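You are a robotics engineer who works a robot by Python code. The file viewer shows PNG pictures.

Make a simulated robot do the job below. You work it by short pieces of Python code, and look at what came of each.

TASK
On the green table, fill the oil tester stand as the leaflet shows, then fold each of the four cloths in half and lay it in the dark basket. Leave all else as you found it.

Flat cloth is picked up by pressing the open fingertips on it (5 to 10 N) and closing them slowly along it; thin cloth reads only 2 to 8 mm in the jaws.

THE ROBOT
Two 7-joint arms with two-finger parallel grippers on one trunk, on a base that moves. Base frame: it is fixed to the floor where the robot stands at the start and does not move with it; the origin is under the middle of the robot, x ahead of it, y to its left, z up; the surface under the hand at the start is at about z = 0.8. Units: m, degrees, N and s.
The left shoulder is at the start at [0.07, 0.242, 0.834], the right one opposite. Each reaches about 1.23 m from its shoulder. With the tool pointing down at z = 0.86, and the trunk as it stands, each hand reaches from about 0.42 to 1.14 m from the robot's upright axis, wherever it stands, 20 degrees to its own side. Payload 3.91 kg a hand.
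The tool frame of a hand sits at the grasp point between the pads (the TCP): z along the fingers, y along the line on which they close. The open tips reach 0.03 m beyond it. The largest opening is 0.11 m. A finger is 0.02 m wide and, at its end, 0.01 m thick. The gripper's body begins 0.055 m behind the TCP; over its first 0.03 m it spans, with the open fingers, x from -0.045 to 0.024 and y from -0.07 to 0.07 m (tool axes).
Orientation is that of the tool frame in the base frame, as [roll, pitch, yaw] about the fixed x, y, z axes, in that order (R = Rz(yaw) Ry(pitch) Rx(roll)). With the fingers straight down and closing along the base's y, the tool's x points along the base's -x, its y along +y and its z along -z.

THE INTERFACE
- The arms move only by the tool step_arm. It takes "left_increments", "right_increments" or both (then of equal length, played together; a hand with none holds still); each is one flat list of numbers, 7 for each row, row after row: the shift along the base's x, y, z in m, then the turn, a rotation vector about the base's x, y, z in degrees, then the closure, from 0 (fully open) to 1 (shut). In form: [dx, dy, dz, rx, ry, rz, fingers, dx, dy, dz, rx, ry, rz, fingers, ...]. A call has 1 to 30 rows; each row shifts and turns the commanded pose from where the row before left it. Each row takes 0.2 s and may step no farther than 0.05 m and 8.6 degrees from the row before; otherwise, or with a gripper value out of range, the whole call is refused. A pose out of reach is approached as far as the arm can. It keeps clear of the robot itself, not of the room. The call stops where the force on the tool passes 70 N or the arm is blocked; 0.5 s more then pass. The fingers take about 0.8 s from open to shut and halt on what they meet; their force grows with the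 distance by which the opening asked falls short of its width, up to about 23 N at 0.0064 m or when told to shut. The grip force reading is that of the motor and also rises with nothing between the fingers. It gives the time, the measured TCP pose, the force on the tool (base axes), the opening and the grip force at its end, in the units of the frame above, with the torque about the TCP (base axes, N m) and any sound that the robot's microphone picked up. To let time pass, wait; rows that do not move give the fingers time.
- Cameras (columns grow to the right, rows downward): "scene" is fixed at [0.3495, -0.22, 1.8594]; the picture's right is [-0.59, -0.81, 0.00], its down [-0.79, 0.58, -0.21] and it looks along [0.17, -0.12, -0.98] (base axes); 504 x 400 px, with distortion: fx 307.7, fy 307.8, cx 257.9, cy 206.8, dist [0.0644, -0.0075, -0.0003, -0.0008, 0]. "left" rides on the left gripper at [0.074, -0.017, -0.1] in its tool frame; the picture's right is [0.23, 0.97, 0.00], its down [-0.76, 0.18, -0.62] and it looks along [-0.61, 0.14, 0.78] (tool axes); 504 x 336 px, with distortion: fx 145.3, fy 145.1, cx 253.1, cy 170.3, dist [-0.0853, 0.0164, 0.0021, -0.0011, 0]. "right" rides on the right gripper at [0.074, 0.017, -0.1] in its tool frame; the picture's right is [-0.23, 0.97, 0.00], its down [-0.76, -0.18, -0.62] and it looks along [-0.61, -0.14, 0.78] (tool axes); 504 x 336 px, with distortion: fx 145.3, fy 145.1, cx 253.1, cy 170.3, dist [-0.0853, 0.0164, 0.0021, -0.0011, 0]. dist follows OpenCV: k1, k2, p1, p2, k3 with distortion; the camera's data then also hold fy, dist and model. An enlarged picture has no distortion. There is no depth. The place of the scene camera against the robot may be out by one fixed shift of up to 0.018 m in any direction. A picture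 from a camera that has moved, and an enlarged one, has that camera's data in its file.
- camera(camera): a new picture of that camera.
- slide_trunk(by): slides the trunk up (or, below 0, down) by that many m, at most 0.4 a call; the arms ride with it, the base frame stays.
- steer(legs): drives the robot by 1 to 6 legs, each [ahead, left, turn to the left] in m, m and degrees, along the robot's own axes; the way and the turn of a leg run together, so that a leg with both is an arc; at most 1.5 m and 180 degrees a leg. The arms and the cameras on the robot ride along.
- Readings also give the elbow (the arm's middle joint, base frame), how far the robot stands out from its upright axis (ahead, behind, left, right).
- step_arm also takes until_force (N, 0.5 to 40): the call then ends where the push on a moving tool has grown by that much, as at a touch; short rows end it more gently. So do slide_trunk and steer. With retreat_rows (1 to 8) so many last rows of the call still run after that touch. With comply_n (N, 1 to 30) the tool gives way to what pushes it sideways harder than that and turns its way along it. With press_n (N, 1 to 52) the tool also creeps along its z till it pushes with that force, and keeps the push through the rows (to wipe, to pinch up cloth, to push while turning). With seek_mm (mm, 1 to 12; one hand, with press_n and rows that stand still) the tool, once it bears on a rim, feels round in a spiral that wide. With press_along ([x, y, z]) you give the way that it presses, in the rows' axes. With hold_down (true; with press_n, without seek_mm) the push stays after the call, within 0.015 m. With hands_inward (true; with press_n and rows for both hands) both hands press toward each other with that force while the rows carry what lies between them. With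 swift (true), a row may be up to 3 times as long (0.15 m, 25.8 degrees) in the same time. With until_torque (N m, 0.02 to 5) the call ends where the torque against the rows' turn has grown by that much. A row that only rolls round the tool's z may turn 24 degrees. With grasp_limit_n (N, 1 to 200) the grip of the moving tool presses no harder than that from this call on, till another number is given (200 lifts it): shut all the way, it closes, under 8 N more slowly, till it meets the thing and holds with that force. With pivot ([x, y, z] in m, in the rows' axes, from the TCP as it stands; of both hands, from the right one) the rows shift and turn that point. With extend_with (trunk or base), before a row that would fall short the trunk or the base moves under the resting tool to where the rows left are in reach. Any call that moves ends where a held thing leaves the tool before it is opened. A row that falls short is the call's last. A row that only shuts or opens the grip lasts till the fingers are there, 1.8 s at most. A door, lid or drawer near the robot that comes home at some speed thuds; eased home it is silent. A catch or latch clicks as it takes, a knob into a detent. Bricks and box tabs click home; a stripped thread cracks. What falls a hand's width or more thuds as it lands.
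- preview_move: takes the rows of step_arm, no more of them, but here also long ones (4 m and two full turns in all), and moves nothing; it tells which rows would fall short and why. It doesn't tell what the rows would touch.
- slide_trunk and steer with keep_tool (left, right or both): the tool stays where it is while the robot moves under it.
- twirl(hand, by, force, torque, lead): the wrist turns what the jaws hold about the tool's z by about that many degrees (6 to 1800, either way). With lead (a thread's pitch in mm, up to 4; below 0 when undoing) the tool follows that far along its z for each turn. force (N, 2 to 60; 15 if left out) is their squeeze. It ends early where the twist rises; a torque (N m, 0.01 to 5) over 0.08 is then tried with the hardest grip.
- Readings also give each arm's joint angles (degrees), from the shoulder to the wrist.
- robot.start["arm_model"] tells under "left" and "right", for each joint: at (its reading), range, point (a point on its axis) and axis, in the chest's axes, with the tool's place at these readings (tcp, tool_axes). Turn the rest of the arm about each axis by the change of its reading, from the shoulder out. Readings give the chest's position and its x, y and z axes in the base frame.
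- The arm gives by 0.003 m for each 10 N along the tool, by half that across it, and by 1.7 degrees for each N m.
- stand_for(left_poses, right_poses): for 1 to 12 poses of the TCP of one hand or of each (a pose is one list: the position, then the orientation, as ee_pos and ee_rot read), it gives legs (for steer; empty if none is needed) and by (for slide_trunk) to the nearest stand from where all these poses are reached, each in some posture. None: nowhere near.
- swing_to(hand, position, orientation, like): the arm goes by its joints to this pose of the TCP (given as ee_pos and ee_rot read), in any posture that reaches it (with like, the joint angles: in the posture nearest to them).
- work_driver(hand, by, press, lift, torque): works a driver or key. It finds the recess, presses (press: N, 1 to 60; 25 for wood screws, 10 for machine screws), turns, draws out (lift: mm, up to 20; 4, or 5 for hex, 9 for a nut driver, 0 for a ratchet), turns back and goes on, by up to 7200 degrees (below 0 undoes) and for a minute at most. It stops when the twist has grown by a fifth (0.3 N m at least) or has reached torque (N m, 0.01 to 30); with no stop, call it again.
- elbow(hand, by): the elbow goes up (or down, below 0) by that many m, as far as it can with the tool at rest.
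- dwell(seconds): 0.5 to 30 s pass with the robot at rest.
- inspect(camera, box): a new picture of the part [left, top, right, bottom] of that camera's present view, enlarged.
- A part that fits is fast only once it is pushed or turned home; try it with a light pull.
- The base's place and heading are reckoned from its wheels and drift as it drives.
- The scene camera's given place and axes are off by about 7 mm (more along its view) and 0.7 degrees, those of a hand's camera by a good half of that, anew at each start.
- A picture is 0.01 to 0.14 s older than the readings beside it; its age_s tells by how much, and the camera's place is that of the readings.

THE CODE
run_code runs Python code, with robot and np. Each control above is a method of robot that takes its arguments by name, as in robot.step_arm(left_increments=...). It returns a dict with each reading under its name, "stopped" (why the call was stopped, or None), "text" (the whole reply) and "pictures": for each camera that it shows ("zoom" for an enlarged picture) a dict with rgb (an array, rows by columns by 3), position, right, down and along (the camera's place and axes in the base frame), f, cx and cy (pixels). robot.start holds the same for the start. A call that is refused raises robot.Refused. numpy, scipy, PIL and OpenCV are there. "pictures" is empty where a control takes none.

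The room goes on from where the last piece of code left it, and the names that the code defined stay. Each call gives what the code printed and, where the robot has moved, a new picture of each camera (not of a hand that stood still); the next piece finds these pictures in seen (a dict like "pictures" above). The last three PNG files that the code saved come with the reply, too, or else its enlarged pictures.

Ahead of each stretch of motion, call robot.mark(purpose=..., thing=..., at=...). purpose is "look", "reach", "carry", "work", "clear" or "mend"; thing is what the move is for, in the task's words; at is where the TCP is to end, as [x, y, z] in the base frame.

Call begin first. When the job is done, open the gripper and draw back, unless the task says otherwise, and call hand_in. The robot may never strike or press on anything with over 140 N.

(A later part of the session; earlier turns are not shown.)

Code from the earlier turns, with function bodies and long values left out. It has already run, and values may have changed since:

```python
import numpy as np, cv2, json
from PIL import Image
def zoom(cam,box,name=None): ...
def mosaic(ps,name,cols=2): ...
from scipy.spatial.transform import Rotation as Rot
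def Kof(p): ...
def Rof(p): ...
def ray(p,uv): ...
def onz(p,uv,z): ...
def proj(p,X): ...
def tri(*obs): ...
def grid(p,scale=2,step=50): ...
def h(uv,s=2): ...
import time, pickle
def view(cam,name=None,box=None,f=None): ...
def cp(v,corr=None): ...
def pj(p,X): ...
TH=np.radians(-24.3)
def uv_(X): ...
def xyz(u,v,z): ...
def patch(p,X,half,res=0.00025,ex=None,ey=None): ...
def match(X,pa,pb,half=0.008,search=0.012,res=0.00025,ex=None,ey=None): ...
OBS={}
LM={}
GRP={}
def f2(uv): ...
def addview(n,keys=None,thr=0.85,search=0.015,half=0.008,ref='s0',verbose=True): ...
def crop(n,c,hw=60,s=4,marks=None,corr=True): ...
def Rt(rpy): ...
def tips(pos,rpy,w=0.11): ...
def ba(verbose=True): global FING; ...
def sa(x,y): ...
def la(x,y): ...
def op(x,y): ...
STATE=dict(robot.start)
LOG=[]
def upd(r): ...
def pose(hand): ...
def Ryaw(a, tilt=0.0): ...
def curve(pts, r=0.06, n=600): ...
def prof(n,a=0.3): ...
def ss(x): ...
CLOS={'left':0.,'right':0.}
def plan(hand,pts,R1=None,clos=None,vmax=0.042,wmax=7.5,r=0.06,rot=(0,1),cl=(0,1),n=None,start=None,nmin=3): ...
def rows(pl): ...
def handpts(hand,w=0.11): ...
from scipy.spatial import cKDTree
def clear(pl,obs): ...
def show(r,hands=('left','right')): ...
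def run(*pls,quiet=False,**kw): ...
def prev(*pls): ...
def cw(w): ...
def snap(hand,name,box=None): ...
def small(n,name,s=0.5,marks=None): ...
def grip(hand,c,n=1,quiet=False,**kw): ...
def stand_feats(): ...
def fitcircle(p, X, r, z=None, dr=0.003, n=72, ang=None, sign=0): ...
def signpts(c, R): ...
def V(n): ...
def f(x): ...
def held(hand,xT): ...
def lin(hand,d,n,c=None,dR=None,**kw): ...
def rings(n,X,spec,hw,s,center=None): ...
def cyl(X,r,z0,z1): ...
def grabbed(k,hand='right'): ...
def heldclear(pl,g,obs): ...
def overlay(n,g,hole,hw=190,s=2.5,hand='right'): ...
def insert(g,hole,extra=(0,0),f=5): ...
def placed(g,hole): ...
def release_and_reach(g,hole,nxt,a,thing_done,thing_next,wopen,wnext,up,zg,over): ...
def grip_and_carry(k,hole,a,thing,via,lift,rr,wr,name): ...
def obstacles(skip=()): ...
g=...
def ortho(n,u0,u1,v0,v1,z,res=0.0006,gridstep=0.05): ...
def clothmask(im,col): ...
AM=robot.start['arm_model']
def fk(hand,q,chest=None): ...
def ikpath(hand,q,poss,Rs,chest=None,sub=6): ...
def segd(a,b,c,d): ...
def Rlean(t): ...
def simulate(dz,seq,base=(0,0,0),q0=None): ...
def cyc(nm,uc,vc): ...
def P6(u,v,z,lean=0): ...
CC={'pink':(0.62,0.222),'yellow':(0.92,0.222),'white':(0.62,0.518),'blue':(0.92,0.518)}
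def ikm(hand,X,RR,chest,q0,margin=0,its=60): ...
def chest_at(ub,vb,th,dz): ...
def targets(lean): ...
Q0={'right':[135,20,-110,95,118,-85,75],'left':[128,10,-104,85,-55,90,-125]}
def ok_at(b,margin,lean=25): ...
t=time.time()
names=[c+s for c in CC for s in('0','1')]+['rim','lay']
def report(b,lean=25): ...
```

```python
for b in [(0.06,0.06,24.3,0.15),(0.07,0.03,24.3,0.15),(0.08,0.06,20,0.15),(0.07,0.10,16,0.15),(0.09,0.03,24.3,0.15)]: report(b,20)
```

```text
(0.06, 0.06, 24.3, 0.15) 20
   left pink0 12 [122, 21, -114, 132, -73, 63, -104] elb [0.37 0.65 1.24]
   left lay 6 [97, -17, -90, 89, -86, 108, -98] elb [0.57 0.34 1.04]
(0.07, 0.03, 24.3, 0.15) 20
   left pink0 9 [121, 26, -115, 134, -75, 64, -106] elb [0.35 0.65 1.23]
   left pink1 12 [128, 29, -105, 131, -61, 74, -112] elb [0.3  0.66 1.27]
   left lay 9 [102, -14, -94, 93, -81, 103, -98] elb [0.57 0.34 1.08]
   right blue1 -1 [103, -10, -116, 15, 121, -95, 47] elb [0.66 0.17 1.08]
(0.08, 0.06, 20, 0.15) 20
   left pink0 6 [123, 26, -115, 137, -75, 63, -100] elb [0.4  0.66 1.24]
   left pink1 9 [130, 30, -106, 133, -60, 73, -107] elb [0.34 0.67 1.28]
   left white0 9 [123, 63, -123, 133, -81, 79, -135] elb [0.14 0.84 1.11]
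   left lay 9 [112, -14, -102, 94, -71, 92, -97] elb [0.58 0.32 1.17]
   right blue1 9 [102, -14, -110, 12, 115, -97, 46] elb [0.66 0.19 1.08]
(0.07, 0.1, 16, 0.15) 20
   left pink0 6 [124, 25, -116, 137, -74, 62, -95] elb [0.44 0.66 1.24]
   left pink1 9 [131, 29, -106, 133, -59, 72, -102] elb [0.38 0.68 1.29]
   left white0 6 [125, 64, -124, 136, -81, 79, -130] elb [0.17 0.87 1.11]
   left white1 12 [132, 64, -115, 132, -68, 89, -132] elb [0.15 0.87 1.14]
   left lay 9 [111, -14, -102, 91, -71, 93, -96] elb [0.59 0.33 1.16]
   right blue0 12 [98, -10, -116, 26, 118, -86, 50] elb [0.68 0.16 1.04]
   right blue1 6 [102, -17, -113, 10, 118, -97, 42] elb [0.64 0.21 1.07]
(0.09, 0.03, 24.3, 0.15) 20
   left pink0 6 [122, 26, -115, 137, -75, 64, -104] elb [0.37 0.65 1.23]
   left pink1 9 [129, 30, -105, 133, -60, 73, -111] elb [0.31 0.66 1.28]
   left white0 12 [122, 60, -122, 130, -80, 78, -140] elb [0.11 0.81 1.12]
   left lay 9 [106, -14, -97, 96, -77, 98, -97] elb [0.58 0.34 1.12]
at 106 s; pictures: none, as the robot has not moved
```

```python
report((0.074,0.055,24.3,0.16),20)
for b in [(0,0,24.3,0.16),(0.074,0.055,24.3,0.16)]:
    ch=chest_at(*b);qa=np.array(STATE['right_joint angles'])
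    for tg in [(0.72,0.04,1.03)]:
        qb,e=ikm('right',xyz(*tg),Ryaw(0),ch,[135,25,-112,115,120,-80,75],10);print(b,tg,qb.round(0),e)
        for t in np.linspace(0,1,11):
            p,R,P,A_=fk('right',qa+(qb-qa)*t,ch);print('  tcp',uv_(p).round(3),'tilt %.0f'%np.degrees(np.arccos(-R[2,2])),'wrist',uv_(P[5]).round(2),'elb',uv_(P[3]).round(2))
```

```text
(0.074, 0.055, 24.3, 0.16) 20
   left pink0 9 [121, 22, -115, 134, -75, 62, -102] elb [0.38 0.65 1.24]
   left pink1 12 [128, 26, -105, 131, -61, 72, -109] elb [0.32 0.66 1.29]
   left white0 12 [120, 56, -122, 130, -80, 76, -137] elb [0.13 0.82 1.14]
   left lay 6 [105, -17, -97, 92, -78, 98, -98] elb [0.57 0.33 1.12]
(0, 0, 24.3, 0.16) (0.72, 0.04, 1.03) [ 137.   50. -123.  113.  119.  -85.   77.] 4.864524283871863e-05
  tcp [ 0.702 -0.433  1.037] tilt 1 wrist [ 0.7  -0.43  1.23] elb [ 0.27 -0.69  1.17]
  tcp [ 0.714 -0.412  0.991] tilt 8 wrist [ 0.72 -0.44  1.18] elb [ 0.3  -0.7   1.11]
  tcp [ 0.729 -0.37   0.956] tilt 14 wrist [ 0.74 -0.42  1.14] elb [ 0.34 -0.7   1.05]
  tcp [ 0.744 -0.312  0.934] tilt 19 wrist [ 0.76 -0.37  1.11] elb [ 0.38 -0.69  1.02]
  tcp [ 0.755 -0.245  0.925] tilt 22 wrist [ 0.78 -0.31  1.1 ] elb [ 0.44 -0.66  1.  ]
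  tcp [ 0.759 -0.176  0.929] tilt 23 wrist [ 0.79 -0.24  1.1 ] elb [ 0.49 -0.63  1.  ]
  tcp [ 0.756 -0.111  0.942] tilt 22 wrist [ 0.79 -0.17  1.12] elb [ 0.53 -0.59  1.02]
  tcp [ 0.747 -0.053  0.96 ] tilt 19 wrist [ 0.78 -0.1   1.14] elb [ 0.57 -0.55  1.06]
  tcp [ 0.737 -0.008  0.981] tilt 14 wrist [ 0.76 -0.04  1.17] elb [ 0.59 -0.51  1.11]
  tcp [0.727 0.024 1.004] tilt 8 wrist [0.74 0.   1.19] elb [ 0.59 -0.47  1.18]
  tcp [0.72 0.04 1.03] tilt 0 wrist [0.72 0.04 1.22] elb [ 0.58 -0.44  1.25]
(0.074, 0.055, 24.3, 0.16) (0.72, 0.04, 1.03) [ 143.   58. -124.  124.  119.  -87.   82.] 2.462396605173332e-06
  tcp [ 0.776 -0.378  1.037] tilt 1 wrist [ 0.77 -0.38  1.23] elb [ 0.35 -0.63  1.17]
  tcp [ 0.779 -0.356  0.996] tilt 7 wrist [ 0.78 -0.38  1.18] elb [ 0.37 -0.65  1.11]
  tcp [ 0.786 -0.315  0.964] tilt 13 wrist [ 0.79 -0.36  1.15] elb [ 0.4  -0.65  1.06]
  tcp [ 0.792 -0.26   0.945] tilt 18 wrist [ 0.81 -0.32  1.13] elb [ 0.44 -0.64  1.02]
  tcp [ 0.794 -0.199  0.94 ] tilt 21 wrist [ 0.82 -0.26  1.12] elb [ 0.48 -0.62  1.  ]
  tcp [ 0.791 -0.137  0.945] tilt 22 wrist [ 0.82 -0.2   1.12] elb [ 0.53 -0.59  1.  ]
  tcp [ 0.781 -0.08   0.958] tilt 20 wrist [ 0.81 -0.14  1.14] elb [ 0.57 -0.56  1.02]
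  tcp [ 0.767 -0.031  0.974] tilt 17 wrist [ 0.8  -0.08  1.16] elb [ 0.61 -0.53  1.06]
  tcp [0.75  0.006 0.992] tilt 13 wrist [ 0.77 -0.03  1.18] elb [ 0.63 -0.5   1.1 ]
  tcp [0.733 0.03  1.011] tilt 7 wrist [0.75 0.01 1.2 ] elb [ 0.63 -0.47  1.16]
  tcp [0.72 0.04 1.03] tilt 0 wrist [0.72 0.04 1.22] elb [ 0.62 -0.45  1.23]
at 106 s; pictures: none, as the robot has not moved
```

```python
placed(g,'mari')
p0=pose('right')[0]
robot.mark(purpose='clear',thing='orange bottle in the stand',at=(p0+[0,0,0.18]).tolist())
grip('right',cw(0.048),quiet=True)
r=upd(robot.slide_trunk(by=0.18));show(r)
ch=chest_at(0,0,24.3,0.18);tg=xyz(0.66,0.0,1.05)
qb,e=ikm('right',tg,Ryaw(0),ch,[140,45,-120,120,120,-80,75],10);print(qb.round(0),e)
if not r['stopped'] and pose('right')[0][2]>1.03:
    robot.mark(purpose='reach',thing='pink cloth',at=xyz(0.73,0.22,0.832).tolist())
    try:
        r=upd(robot.swing_to(hand='right',position=tg.tolist(),orientation=[180,0,155.7],like=qb.tolist()));show(r);print(r['text'][-400:])
    except robot.Refused as ex: print('refused',ex)
```

```text
t 109.8 stopped None
left uvz [0.7431 0.2378 1.2501] rot [179.8, 0.0, 180.0] F [0.3, -0.1, -0.6] T [0.02, 0.04, -0.01] w 0.11 gf 0.0 q [130.2, 12.2, -103.7, 72.9, -51.7, 97.8, -121.3] elb [0.3099 0.4921 1.354 ]
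right uvz [ 0.7005 -0.4383  1.0505] rot [-180.0, 0.0, 156.0] F [0.1, -0.2, -0.3] T [0.04, 0.02, 0.0] w 0.0484 gf 0.0 q [41.2, 114.9, -29.9, 114.5, 112.4, -94.2, 34.7] elb [ 0.2639 -0.6939  1.194 ]
[ 143.   55. -126.  122.  119.  -85.   80.] 0.0001923189620491328
t 117.3 stopped None
left uvz [0.7429 0.2377 1.2512] rot [179.8, 0.0, 180.0] F [0.0, 0.3, -0.2] T [-0.04, 0.01, 0.0] w 0.11 gf 0.2 q [130.7, 12.0, -104.0, 73.0, -51.3, 97.6, -121.3] elb [0.3076 0.49   1.357 ]
right uvz [0.6597 0.0004 1.05  ] rot [179.8, -0.2, 156.0] F [-0.3, -0.4, -0.5] T [0.05, -0.03, 0.0] w 0.0484 gf 0.2 q [139.7, 56.1, -120.8, 121.9, 118.0, -87.1, 81.8] elb [ 0.5476 -0.4912  1.252 ]

right_grip_width: 0.0484
right_gripper_force: 0.2
right_joint angles: [139.7, 56.1, -120.8, 121.9, 118.0, -87.1, 81.8]
right_elbow: [0.297, -0.673, 1.252]
trunk travel left (down, up): [-0.459, 0.481]
robot x, y, heading: [-0.0025, -0.0003, 0.1]
stands out: [0.83, 0.27, 0.41, 0.77]
chest position: [0.009, -0.0031, 1.0134]
chest axes: [[1.0, 0.0, -0.0088], [0.0, 1.0, 0.003], [0.0088, -0.003, 1.0]]
at 117 s; pictures: scene, right, left
```

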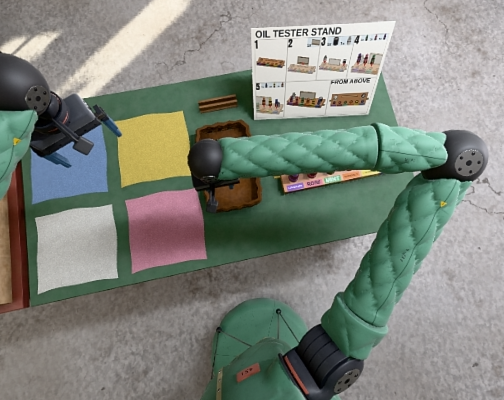

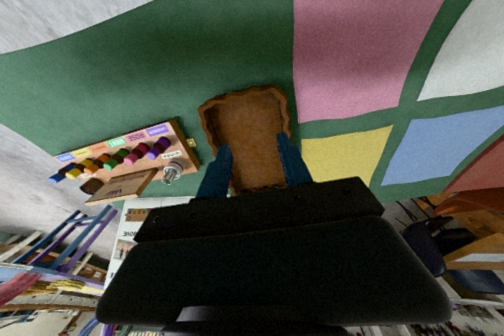

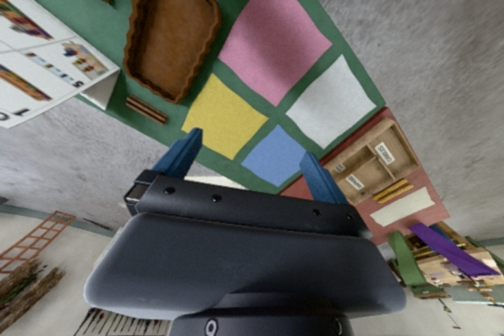

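```python
view('scene','s7',box=[0,60,300,320]);snap('left','l7');snap('right','r13')
def outline(n,col,uc,vc,z=0.802):
    res=0.0004;im=patch(V(n),xyz(uc,vc,z),0.145,res);m=clothmask(im,col)
    vs=vc+(m.shape[1]//2-np.arange(m.shape[1]))*res;us=uc+(m.shape[0]//2-np.arange(m.shape[0]))*res
    ii,jj=np.nonzero(m);cu,cv=us[ii].mean(),vs[jj].mean()
    def row(u): i=np.abs(us-u).argmin();j=np.nonzero(m[i])[0];return vs[j[0]],vs[j[-1]]
    j=np.abs(vs-cv).argmin();i=np.nonzero(m[:,j])[0];far,near=us[i[0]],us[i[-1]]
    print(col,'centre %.4f %.4f area %.4f far %.4f near %.4f'%(cu,cv,m.sum()*res*res,far,near),'mid at far %.4f near %.4f'%(np.mean(row(far-0.02)),np.mean(row(near+0.02))))
    return dict(far=far,near=near,vf=np.mean(row(far-0.02)),vn=np.mean(row(near+0.02)),cu=cu,cv=cv)
CL={k:outline('s7',k,*c) for k,c in CC.items()}
for n in('l7','r13'): addview(n,keys=[k for k in LM if GRP.get(k)=='cloth'],search=0.006,thr=0.95)
Image.fromarray(ortho('s7',0.44,1.17,-0.16,0.72,0.802,0.0008)).save('a.png')
robot.mark(purpose='reach',thing='cloths',at=xyz(0.73,0.22,0.832).tolist())
r=upd(robot.steer(legs=[[0.09,0.02,0]]));show(r);print(r['robot x, y, heading'],r['stands out'])
```

```text
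pink centre 0.6197 0.2221 area 0.0618 far 0.7492 near 0.4960 mid at far 0.2230 near 0.2270
yellow centre 0.9195 0.2230 area 0.0608 far 1.0488 near 0.7956 mid at far 0.2196 near 0.2306
white centre 0.6190 0.5164 area 0.0620 far 0.7484 near 0.4952 mid at far 0.5150 near 0.5212
blue centre 0.8864 0.5094 area 0.0436 far 0.9884 near 0.7948 mid at far 0.5136 near 0.5216
l7 ('pinkBL', 1.0, [0.7, -0.8])
l7 ('pinkBR', 1.0, [0.2, -1.2])
l7 ('pinkFL', 0.99, [0.6, -0.5])
l7 ('yelBL', 0.99, [0.3, -1.0])
l7 ('yelFR', 0.99, [0.1, -0.8])
l7 ('yelFL', 0.98, [0.2, -0.9])
l7 ('whBR', 1.0, [0.8, -1.1])
l7 ('whFR', 1.0, [0.6, -1.0])
l7 ('blFR', 0.97, [0.4, -1.0])
l7 ('blBL', 0.98, [0.5, -1.3])
r13 ('pinkBL', 1.0, [-1.1, -1.0])
r13 ('pinkBR', 1.0, [-0.9, -0.7])
r13 ('yelFR', 0.99, [-1.4, -0.8])
r13 ('yelFL', 0.98, [-0.9, -1.0])
r13 ('whBR', 0.99, [-1.0, -1.6])
r13 ('blFR', 0.97, [-1.2, -1.5])
r13 ('blBL', 0.99, [-2.1, -1.6])
t 119.2 stopped None
left uvz [0.817  0.2937 1.2504] rot [179.8, 0.0, -179.9] F [-0.1, 0.0, -0.5] T [0.01, -0.01, 0.0] w 0.11 gf 0.1 q [130.7, 12.0, -104.0, 72.9, -51.3, 97.6, -121.3] elb [0.3814 0.5453 1.357 ]
right uvz [0.734  0.056  1.0495] rot [-180.0, 0.0, 155.6] F [-0.4, -0.6, -0.3] T [0.08, -0.05, 0.0] w 0.0484 gf 0.0 q [139.7, 56.0, -120.9, 121.9, 117.7, -87.2, 82.3] elb [ 0.6214 -0.4359  1.253 ]
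[0.0888, 0.0196, -0.2] [0.84, 0.27, 0.41, 0.77]
at 119 s; pictures: scene, right, left, a.png
```

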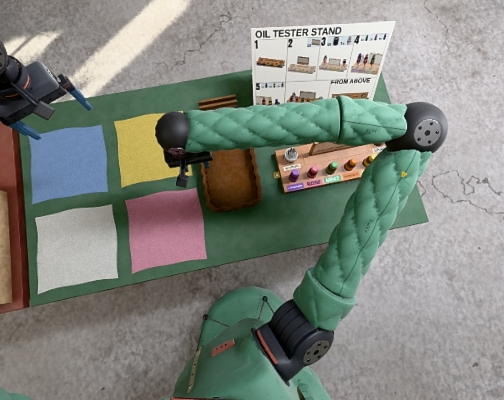

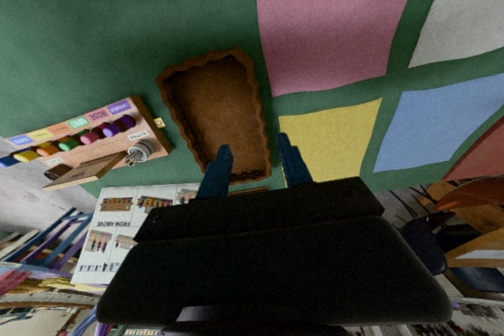

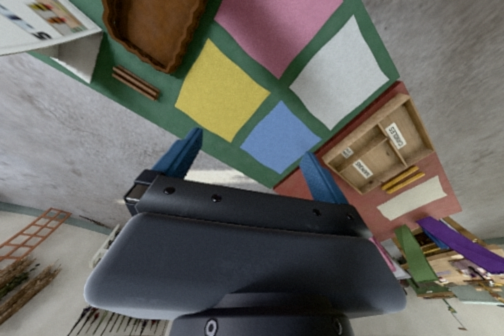

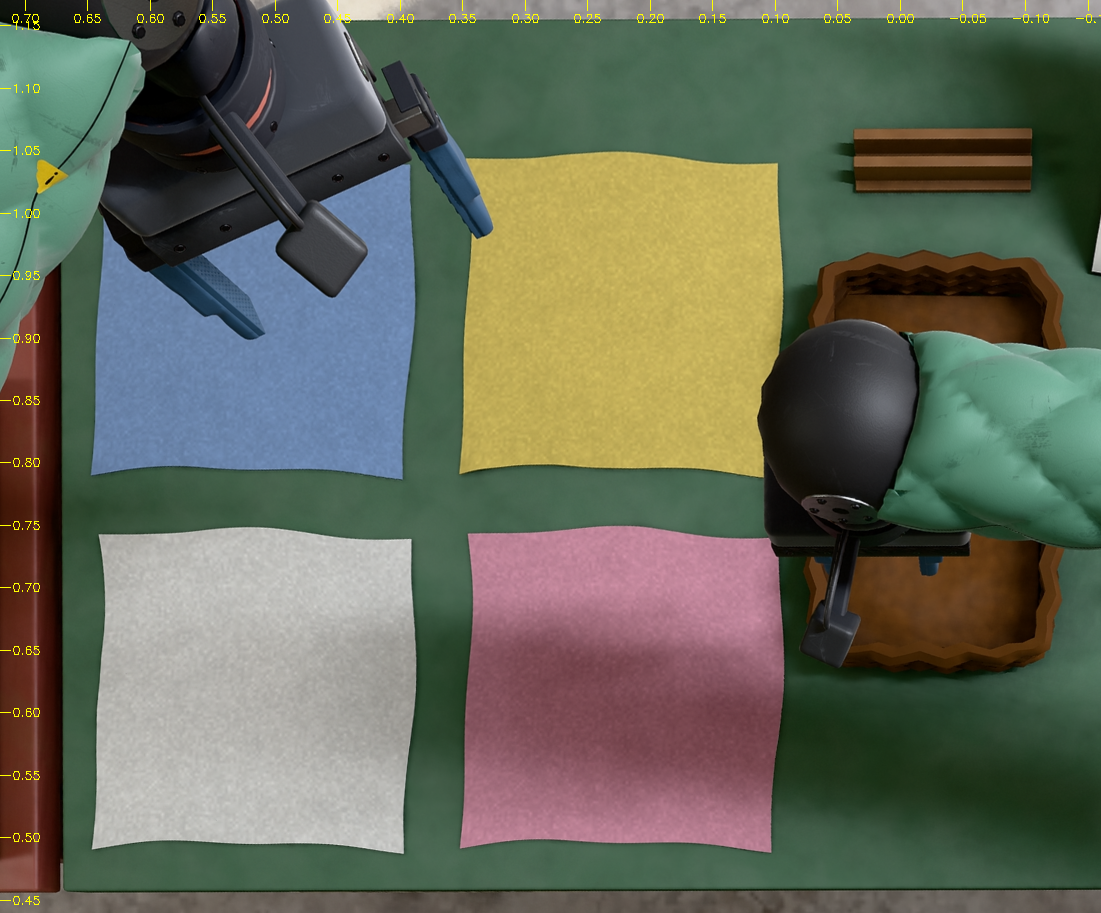

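```python
ba(False)
view('scene','s8',box=[0,60,300,320]);snap('left','l8');snap('right','r14')
import copy
OBS0=copy.deepcopy(OBS)
for n in('l8','r14'): addview(n,keys=[k for k in LM if GRP.get(k)=='cloth'],search=0.008,thr=0.95)
OBS=OBS0
CL={k:outline('s8' if k=='blue' else 's7',k,*c) for k,c in CC.items()}
```

```text
l8 ('pinkBL', 0.99, [0.8, 0.5])
l8 ('pinkBR', 0.99, [0.3, -0.1])
l8 ('yelBL', 0.99, [0.3, 0.2])
l8 ('yelFR', 0.99, [0.2, 0.3])
l8 ('yelFL', 0.98, [-0.0, 0.4])
l8 ('whBR', 1.0, [0.7, 0.3])
l8 ('whFR', 1.0, [0.4, 0.3])
l8 ('blFR', 0.96, [0.4, 0.3])
l8 ('blBL', 0.98, [0.0, 0.2])
r14 ('pinkBL', 0.99, [-0.3, 0.1])
r14 ('pinkBR', 1.0, [-0.5, 0.2])
r14 ('yelFR', 0.99, [-0.6, 0.2])
r14 ('yelFL', 0.99, [-0.5, 0.1])
r14 ('whBR', 0.99, [-0.4, 0.0])
r14 ('blFR', 0.97, [-0.5, -0.2])
r14 ('blBL', 0.99, [-1.2, -0.3])
pink centre 0.6195 0.2220 area 0.0618 far 0.7488 near 0.4960 mid at far 0.2228 near 0.2266
yellow centre 0.9193 0.2229 area 0.0608 far 1.0484 near 0.7952 mid at far 0.2196 near 0.2306
white centre 0.6188 0.5163 area 0.0620 far 0.7480 near 0.4948 mid at far 0.5150 near 0.5210
blue centre 0.9182 0.5170 area 0.0620 far 1.0472 near 0.7944 mid at far 0.5162 near 0.5216
at 119 s; pictures: 775_zoom.png, 776_zoom.png, 777_zoom.png
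```

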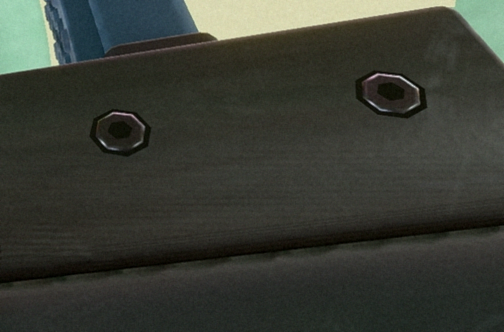

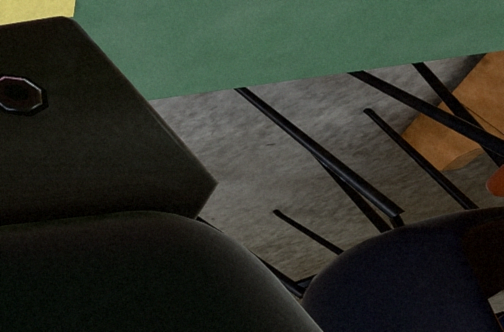

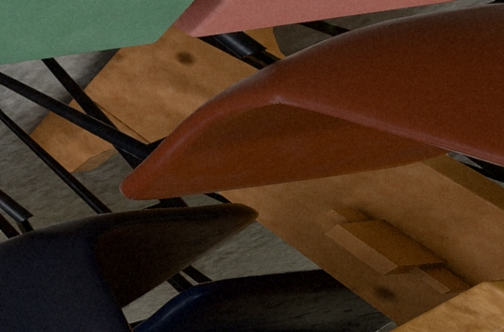

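```python
def plan2(Lp,Rp,RL,RR,clos=None,vmax=0.042,kl={},kr={},**kw):
    a=plan('left',Lp,RL,clos,vmax=vmax,**{**kw,**kl});b=plan('right',Rp,RR,clos,vmax=vmax,**{**kw,**kr})
    n=max(len(a['pos']),len(b['pos']))-1
    return plan('left',Lp,RL,clos,n=n,**{**kw,**kl}),plan('right',Rp,RR,clos,n=n,**{**kw,**kr})
def chest_now(): return (np.array(STATE['chest position'])+[0.007,-0.004,-0.007],np.array(STATE['chest axes']).T)
def ikseq(pl):
    q=np.array(STATE[pl['hand']+'_joint angles']);out=[]
    for X,RR in zip(pl['pos'],pl['R']):
        q,e=ikm(pl['hand'],X,RR,chest_now(),q,1);out.append((q,fk(pl['hand'],q,chest_now())[2],e))
    return out
def check2(a,b):
    gap=[];fa=[]
    A_,B_=ikseq(a),ikseq(b)
    for i in range(len(a['pos'])):
        PA=a['pos'][i]+handpts('left',0.11*(1-a['c'][i]))@a['R'][i].T;PB=b['pos'][i]+handpts('right',0.11*(1-b['c'][i]))@b['R'][i].T
        gap.append(cKDTree(PA).query(PB)[0].min())
        s=np.linspace(0,1,30)[:,None]
        FA=A_[i][1][3]+s*(A_[i][1][5]-A_[i][1][3]);FB=B_[i][1][3]+s*(B_[i][1][5]-B_[i][1][3])
        fa.append(min(cKDTree(FA).query(PB)[0].min()-0.06,cKDTree(FB).query(PA)[0].min()-0.06,cKDTree(FA).query(FB)[0].min()-0.12))
    print('rows',len(gap)-1,'hand gap',np.array(gap).round(2),'\narm gap',np.array(fa).round(2))
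    print('end q',A_[-1][0].round(0),B_[-1][0].round(0),'err',max(x[2] for x in A_+B_).round(4),'min elbow z',min(x[1][3][2] for x in A_+B_).round(2))
    o=obstacles();print('room',clear(a,o).min().round(3),clear(b,o).min().round(3))
    return prev(a,b)
PN={'pink':((0.516,0.2266),(0.727,0.2208))}
(un,vn),(uf,vf)=PN['pink'];W0=0.055;ZH=0.842
a,b=plan2([xyz(0.55,0.27,1.10),xyz(un,vn,0.92),xyz(un,vn,ZH)],[xyz(0.74,0.10,1.0),xyz(uf,vf,0.90),xyz(uf,vf,ZH)],Ryaw(0),Ryaw(0),cw(W0),r=[0.15,0.05],rot=(0,0.8),cl=(0.1,0.7))
rp=check2(a,b)
```

```text
rows 18 hand gap [0.13 0.13 0.12 0.1  0.08 0.07 0.06 0.06 0.05 0.04 0.06 0.05 0.05 0.06 0.06 0.06 0.06 0.06 0.05] 
arm gap [0.13 0.13 0.12 0.1  0.08 0.07 0.06 0.05 0.04 0.05 0.07 0.08 0.09 0.09 0.09 0.08 0.07 0.06 0.06]
end q [ 119.   24. -114.  134.  -77.   64. -102.] [ 121.   36. -125.  118.  106.  -66.   95.] err 0.0003 min elbow z 1.22
room 0.118 0.09
every row is in reach
at 119 s; pictures: scene
```

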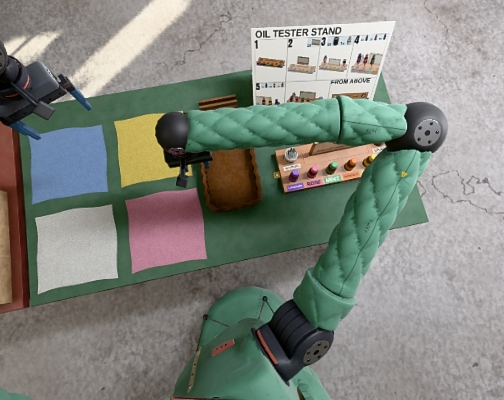

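```python
a,b=plan2([xyz(0.52,0.30,1.10),xyz(un,vn,0.92),xyz(un,vn,ZH)],[xyz(0.755,0.08,0.96),xyz(uf,vf,0.90),xyz(uf,vf,ZH)],Ryaw(0),Ryaw(0),cw(W0),r=[0.15,0.05],rot=(0,0.8),cl=(0.1,0.7))
rp=check2(a,b)
if 'every row is in reach' in rp['text']:
    robot.mark(purpose='reach',thing='pink cloth',at=xyz(uf,vf,0.832).tolist())
    r=run(a,b)
```

```text
rows 19 hand gap [0.13 0.13 0.12 0.11 0.1  0.1  0.1  0.1  0.1  0.1  0.09 0.08 0.07 0.07 0.07 0.07 0.06 0.06 0.06 0.05] 
arm gap [0.13 0.13 0.13 0.12 0.1  0.1  0.1  0.1  0.1  0.1  0.1  0.11 0.11 0.11 0.1  0.09 0.07 0.07 0.06 0.06]
end q [ 119.   24. -114.  134.  -77.   64. -102.] [ 121.   37. -124.  118.  106.  -66.   95.] err 0.0002 min elbow z 1.22
room 0.118 0.066
every row is in reach
t 124.2 stopped None
left uvz [0.5135 0.2263 0.8442] rot [-179.8, -0.1, 155.5] F [-0.5, 0.2, 0.4] T [-0.01, -0.06, 0.0] w 0.0561 gf 0.1 q [118.5, 23.8, -113.1, 134.1, -78.0, 64.8, -102.0] elb [0.3738 0.6614 1.244 ]
right uvz [0.7258 0.2203 0.8426] rot [-179.9, -0.1, 155.5] F [0.1, -0.8, 0.3] T [0.12, 0.01, 0.01] w 0.0543 gf 0.0 q [120.5, 36.9, -123.8, 118.3, 105.4, -67.0, 95.6] elb [ 0.7238 -0.247   1.225 ]
at 124 s; pictures: scene, right, left
```

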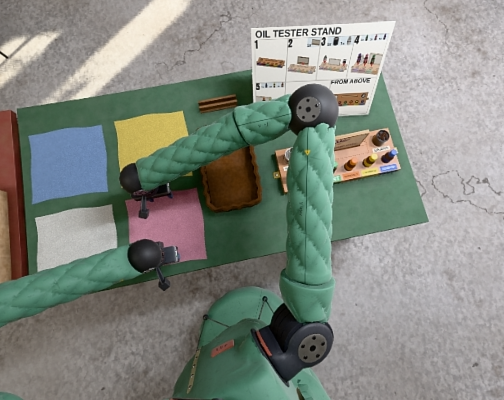

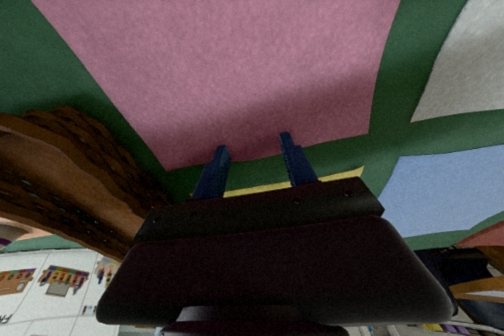

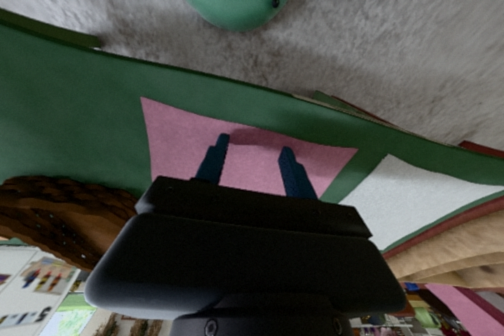

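```python
def both(L,R,**kw):
    L=np.array(L,float);R=np.array(R,float)
    r=upd(robot.step_arm(left_increments=[float(x) for x in L.ravel()],right_increments=[float(x) for x in R.ravel()],**kw));LOG.append(r['text'])
    CLOS['left']=float(L[-1,6]);CLOS['right']=float(R[-1,6]);show(r)
    print([l for l in r['text'].split('\n') if not any(l.startswith(k) for k in('left_','right_','clock','trunk','robot','stands','chest'))])
    return r
def pressrows(hand,tg,n1=2,n2=4):
    d=tg-pose(hand)[0];c=CLOS[hand]
    return [list(d/n1)+[0,0,0,c]]*n1+[[0,0,0,0,0,0,c]]*n2
robot.mark(purpose='work',thing='pinch up the pink cloth on its middle line',at=xyz(uf,vf,0.831).tolist())
r=both(pressrows('left',xyz(un,vn,0.836)),pressrows('right',xyz(uf,vf,0.836)),press_n=7)
```

```text
t 125.5 stopped None
left uvz [0.5159 0.2269 0.8316] rot [179.9, -0.1, 155.6] F [0.3, 3.2, 7.4] T [0.0, -0.05, 0.0] w 0.0537 gf 0.1 q [117.4, 23.3, -113.9, 133.7, -79.5, 64.6, -101.6] elb [0.381  0.6603 1.236 ]
right uvz [0.7273 0.2213 0.8317] rot [-179.9, 0.0, 155.5] F [-2.3, -1.7, 8.4] T [0.04, -0.03, 0.0] w 0.0543 gf 0.0 q [119.5, 36.7, -124.0, 118.0, 104.3, -66.4, 95.8] elb [ 0.7266 -0.2436  1.219 ]
["left joints allow a turn about the tool's z of: [70.0, -320.0]", "right joints allow a turn about the tool's z of: [80.0, -270.0]"]
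at 126 s; pictures: scene, right, left
```

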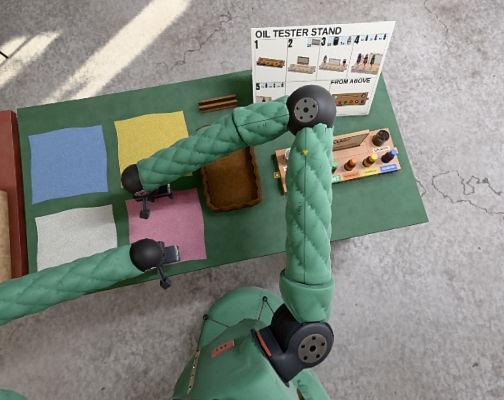

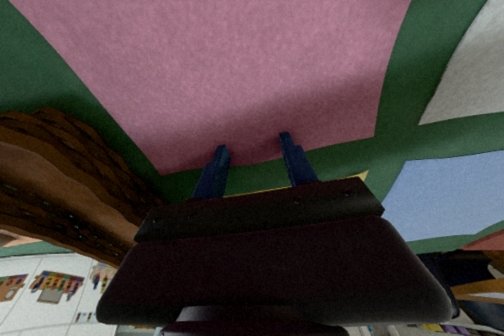

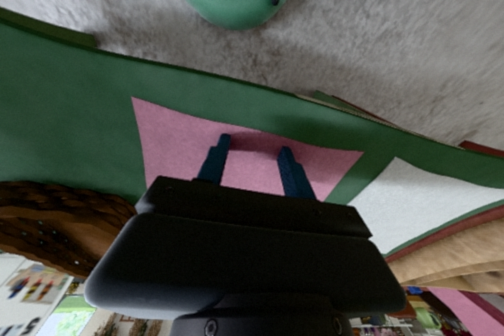

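```python
def closerows(c0,n=11): return [[0,0,0,0,0,0,c] for c in list(np.linspace(c0,1,n+1)[1:])+[1,1]]
r=both(closerows(CLOS['left']),closerows(CLOS['right']),press_n=7)
def look(name='a.png',sbox=(100,150,230,290)):
    mosaic([zoom('left',[130,60,390,210]),zoom('right',[130,60,390,210]),zoom('scene',list(sbox))],name,2)
look()
```

```text
t 130.7 stopped None
left uvz [0.5162 0.2265 0.8316] rot [179.9, 0.0, 155.5] F [-1.5, 1.4, 5.6] T [-0.02, 0.0, 0.0] w 0.0024 gf 22.5 q [117.2, 23.3, -113.8, 133.8, -79.7, 64.7, -101.6] elb [0.3819 0.6607 1.234 ]
right uvz [0.727  0.2212 0.8318] rot [179.8, 0.3, 155.5] F [-0.4, 1.2, 7.9] T [0.05, -0.1, -0.03] w 0.0024 gf 22.8 q [119.4, 36.9, -123.8, 118.3, 103.8, -66.3, 96.1] elb [ 0.7274 -0.2454  1.218 ]
["left joints allow a turn about the tool's z of: [70.0, -320.0]", "right joints allow a turn about the tool's z of: [80.0, -270.0]"]
at 131 s; pictures: scene, right, left, a.png
```

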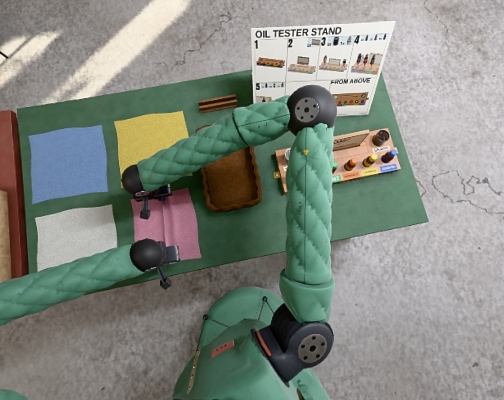

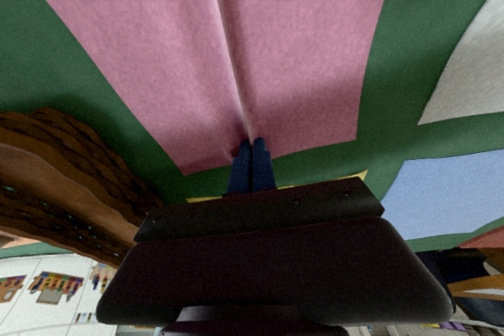

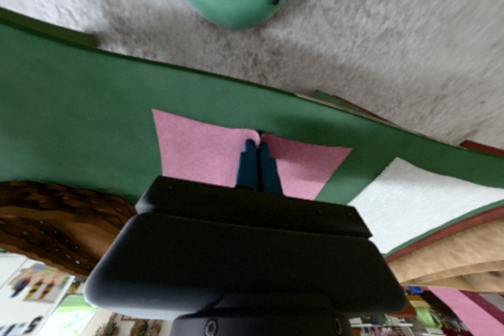

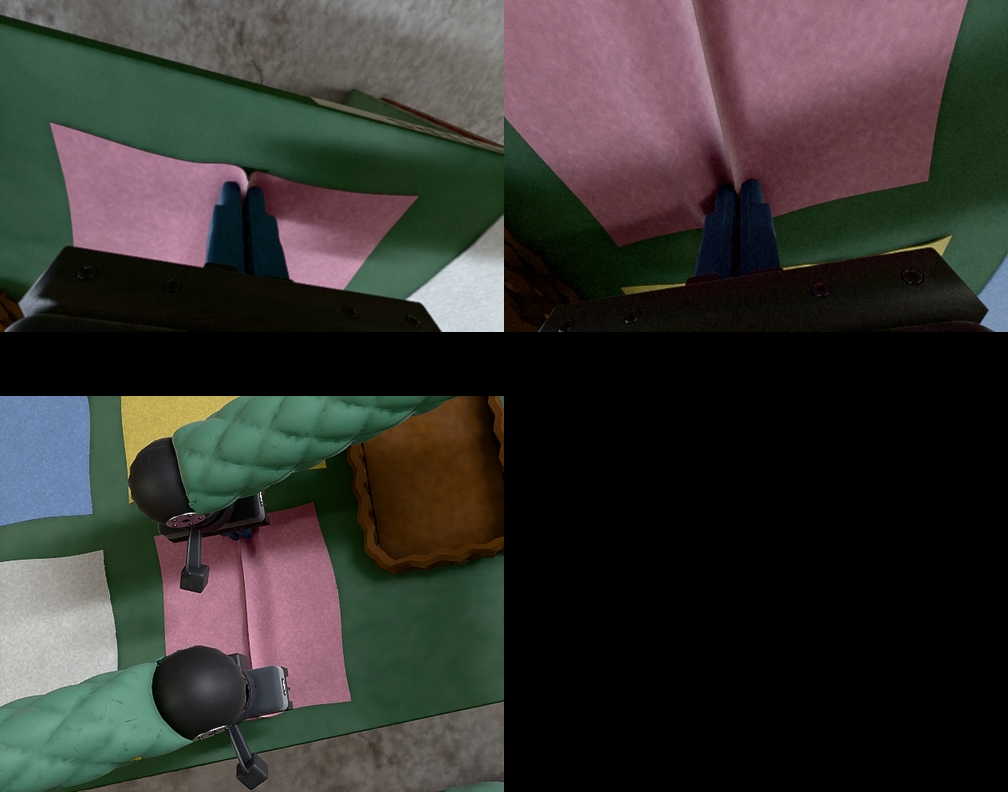

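```python
view('scene','s9',box=[110,170,225,285]);snap('left','l9',box=[130,70,370,200]);snap('right','r15',box=[130,40,370,200])
mosaic([ortho('s9',0.47,0.77,0.07,0.37,0.802,0.0005,0.02),ortho('r15',0.47,0.77,0.07,0.37,0.802,0.0005,0.02)],'a.png')
mosaic([crop('l9',pj(V('l9'),pose('left')[0]-[0,0,0.03]),(150,110),3),crop('r15',pj(V('r15'),pose('right')[0]-[0,0,0.03]),(150,110),3)],'b.png')
```

```text
at 131 s; pictures: a.png, b.png
```

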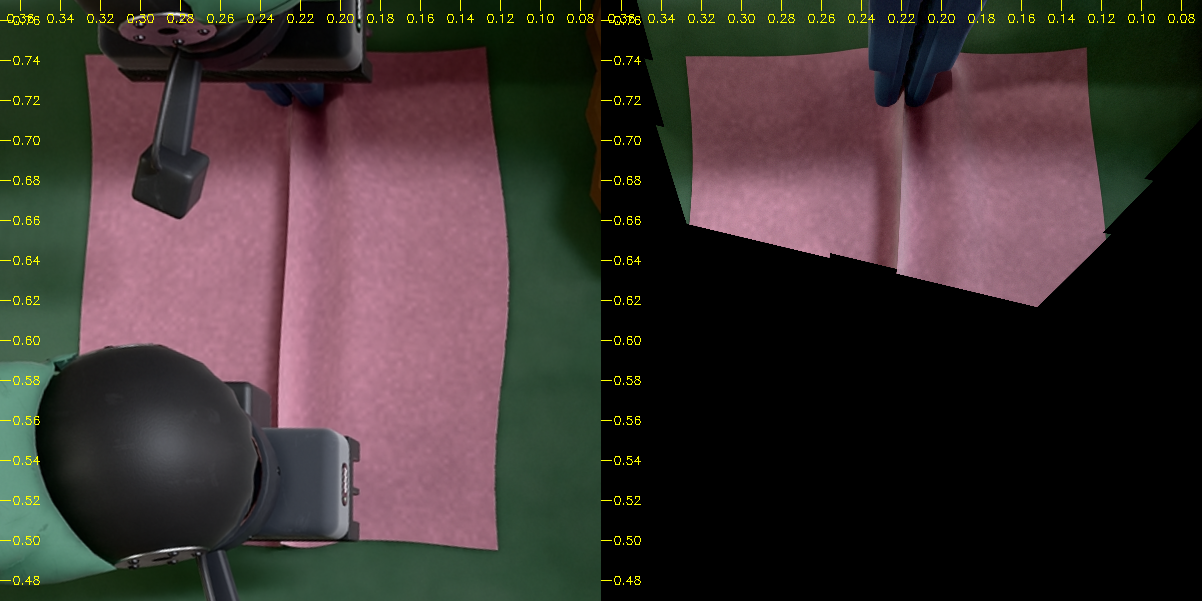

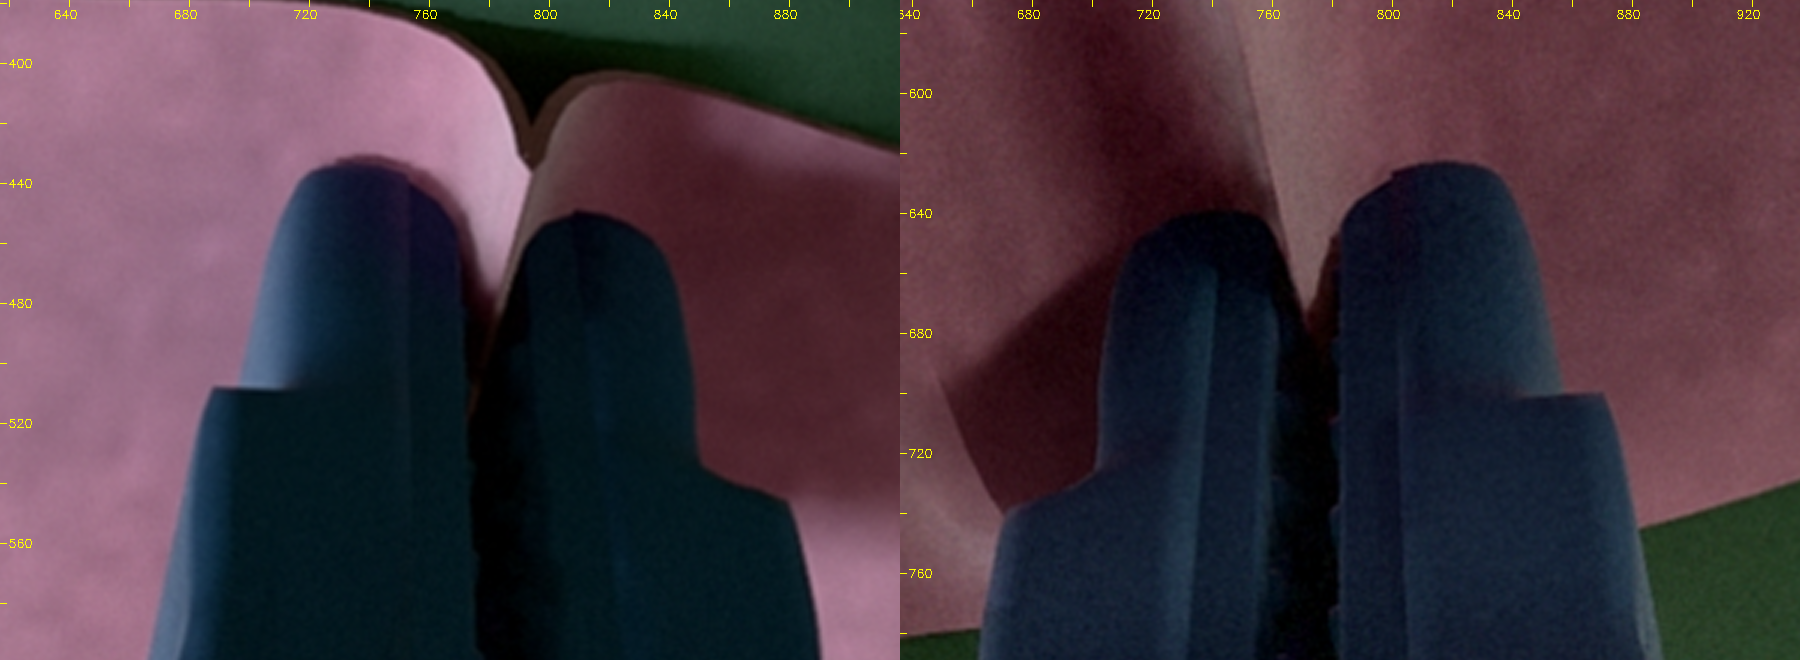

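```python
def carry2(ds,lean=None,vmax=0.03,r=0.06,rot=(0,1),pivot=0.03):
    # both hands by the same way points (shifts in u, v, z from where they stand)
    out=[];n=None
    for k in range(2):
        out=[]
        for h_ in('left','right'):
            p,R=pose(h_)
            out.append(plan(h_,[p+xyz(*d) for d in ds],R if lean is None else Rlean(lean),vmax=vmax,r=r,rot=rot,n=n))
        n=max(len(o['pos']) for o in out)-1
    return out
a,b=carry2([(0,0,0.13),(0.1665,-0.085,0.13)],r=0.06,vmax=0.028)
rp=check2(a,b)
robot.mark(purpose='work',thing='fold the pink cloth in half by lifting its middle line',at=b['pos'][-1].tolist())
r=run(a,b)
look(sbox=(130,110,270,240))
```

```text
rows 14 hand gap [0.05 0.05 0.05 0.05 0.05 0.05 0.05 0.05 0.05 0.05 0.05 0.05 0.05 0.05 0.05] 
arm gap [0.06 0.06 0.06 0.06 0.06 0.06 0.06 0.06 0.06 0.06 0.06 0.06 0.06 0.06 0.06]
end q [ 120.   11. -104.  108.  -64.   75. -115.] [ 125.   45. -121.  102.  112.  -80.   72.] err 0.0002 min elbow z 1.21
room 0.103 0.091
every row is in reach
t 134.0 stopped None
left uvz [0.6829 0.1412 0.9591] rot [179.9, 0.0, 155.5] F [0.6, -0.4, -0.6] T [0.02, -0.01, 0.01] w 0.0024 gf 23.2 q [119.7, 11.6, -104.4, 108.2, -64.5, 74.6, -115.1] elb [0.4359 0.5655 1.273 ]
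right uvz [0.8939 0.1357 0.9592] rot [179.9, 0.2, 155.6] F [-1.2, 0.1, -0.4] T [0.03, -0.05, 0.01] w 0.0024 gf 22.9 q [124.6, 45.3, -121.5, 101.8, 111.6, -80.1, 72.5] elb [ 0.6983 -0.3266  1.227 ]
at 134 s; pictures: scene, right, left, a.png
```

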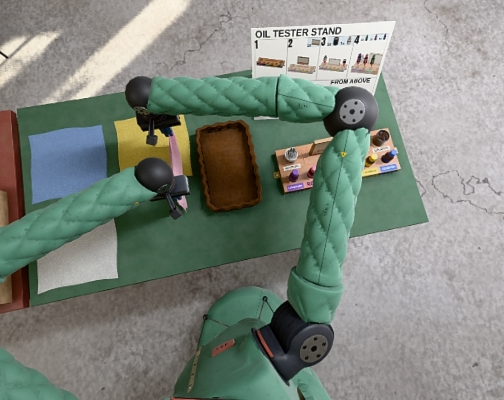

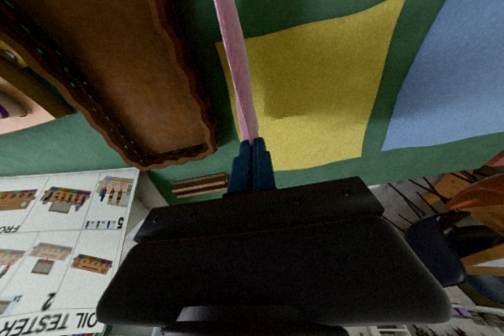

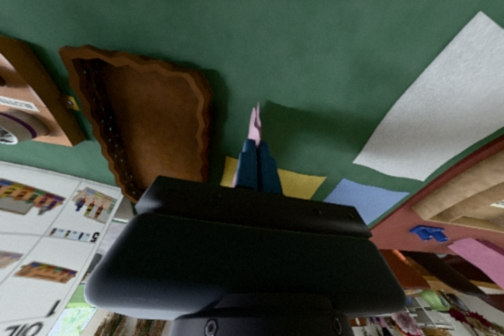

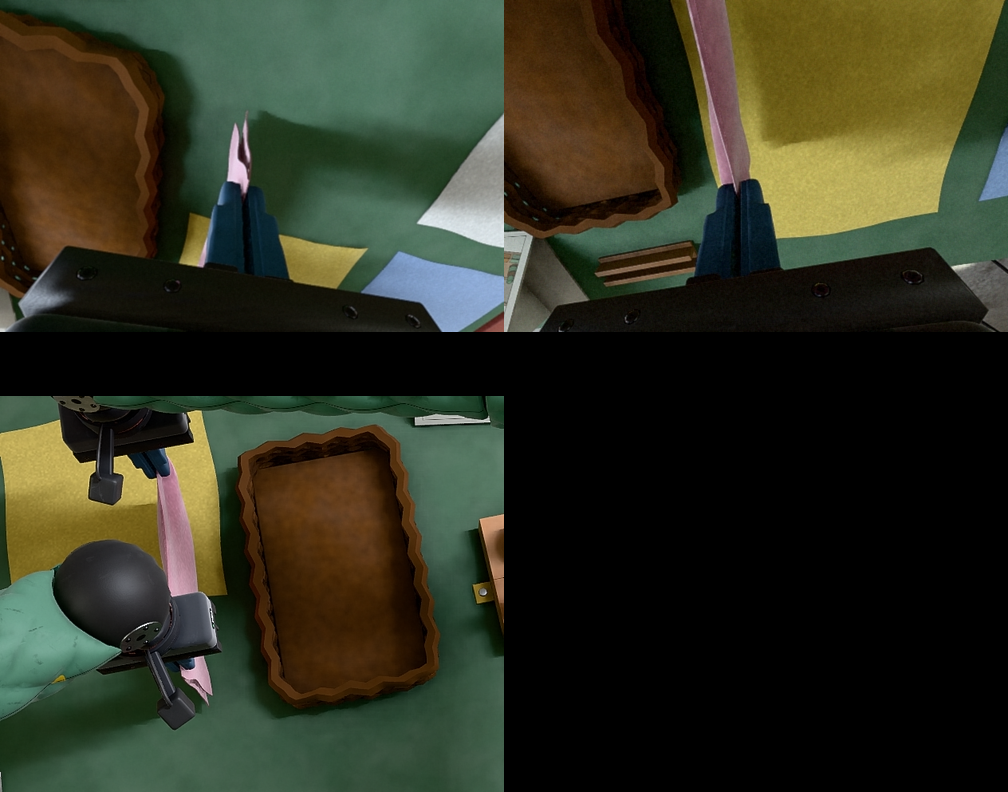

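```python
view('scene','s10',box=[140,110,224,230]);snap('left','l10',box=[210,80,300,150]);snap('right','r16',box=[180,0,300,160])
pl_,pr_=pose('left')[0],pose('right')[0]
mosaic([crop('s10',pj(V('s10'),pl_-[0,0,0.1]),(100,110),3),crop('l10',pj(V('l10'),pl_+xyz(-0.02,0,-0.09)),(100,110),3),crop('s10',pj(V('s10'),pr_-[0,0,0.08]),(100,110),3)],'a.png',3)
small('s10','b.png',1.5)
```

```text
at 138 s; pictures: a.png, b.png
```

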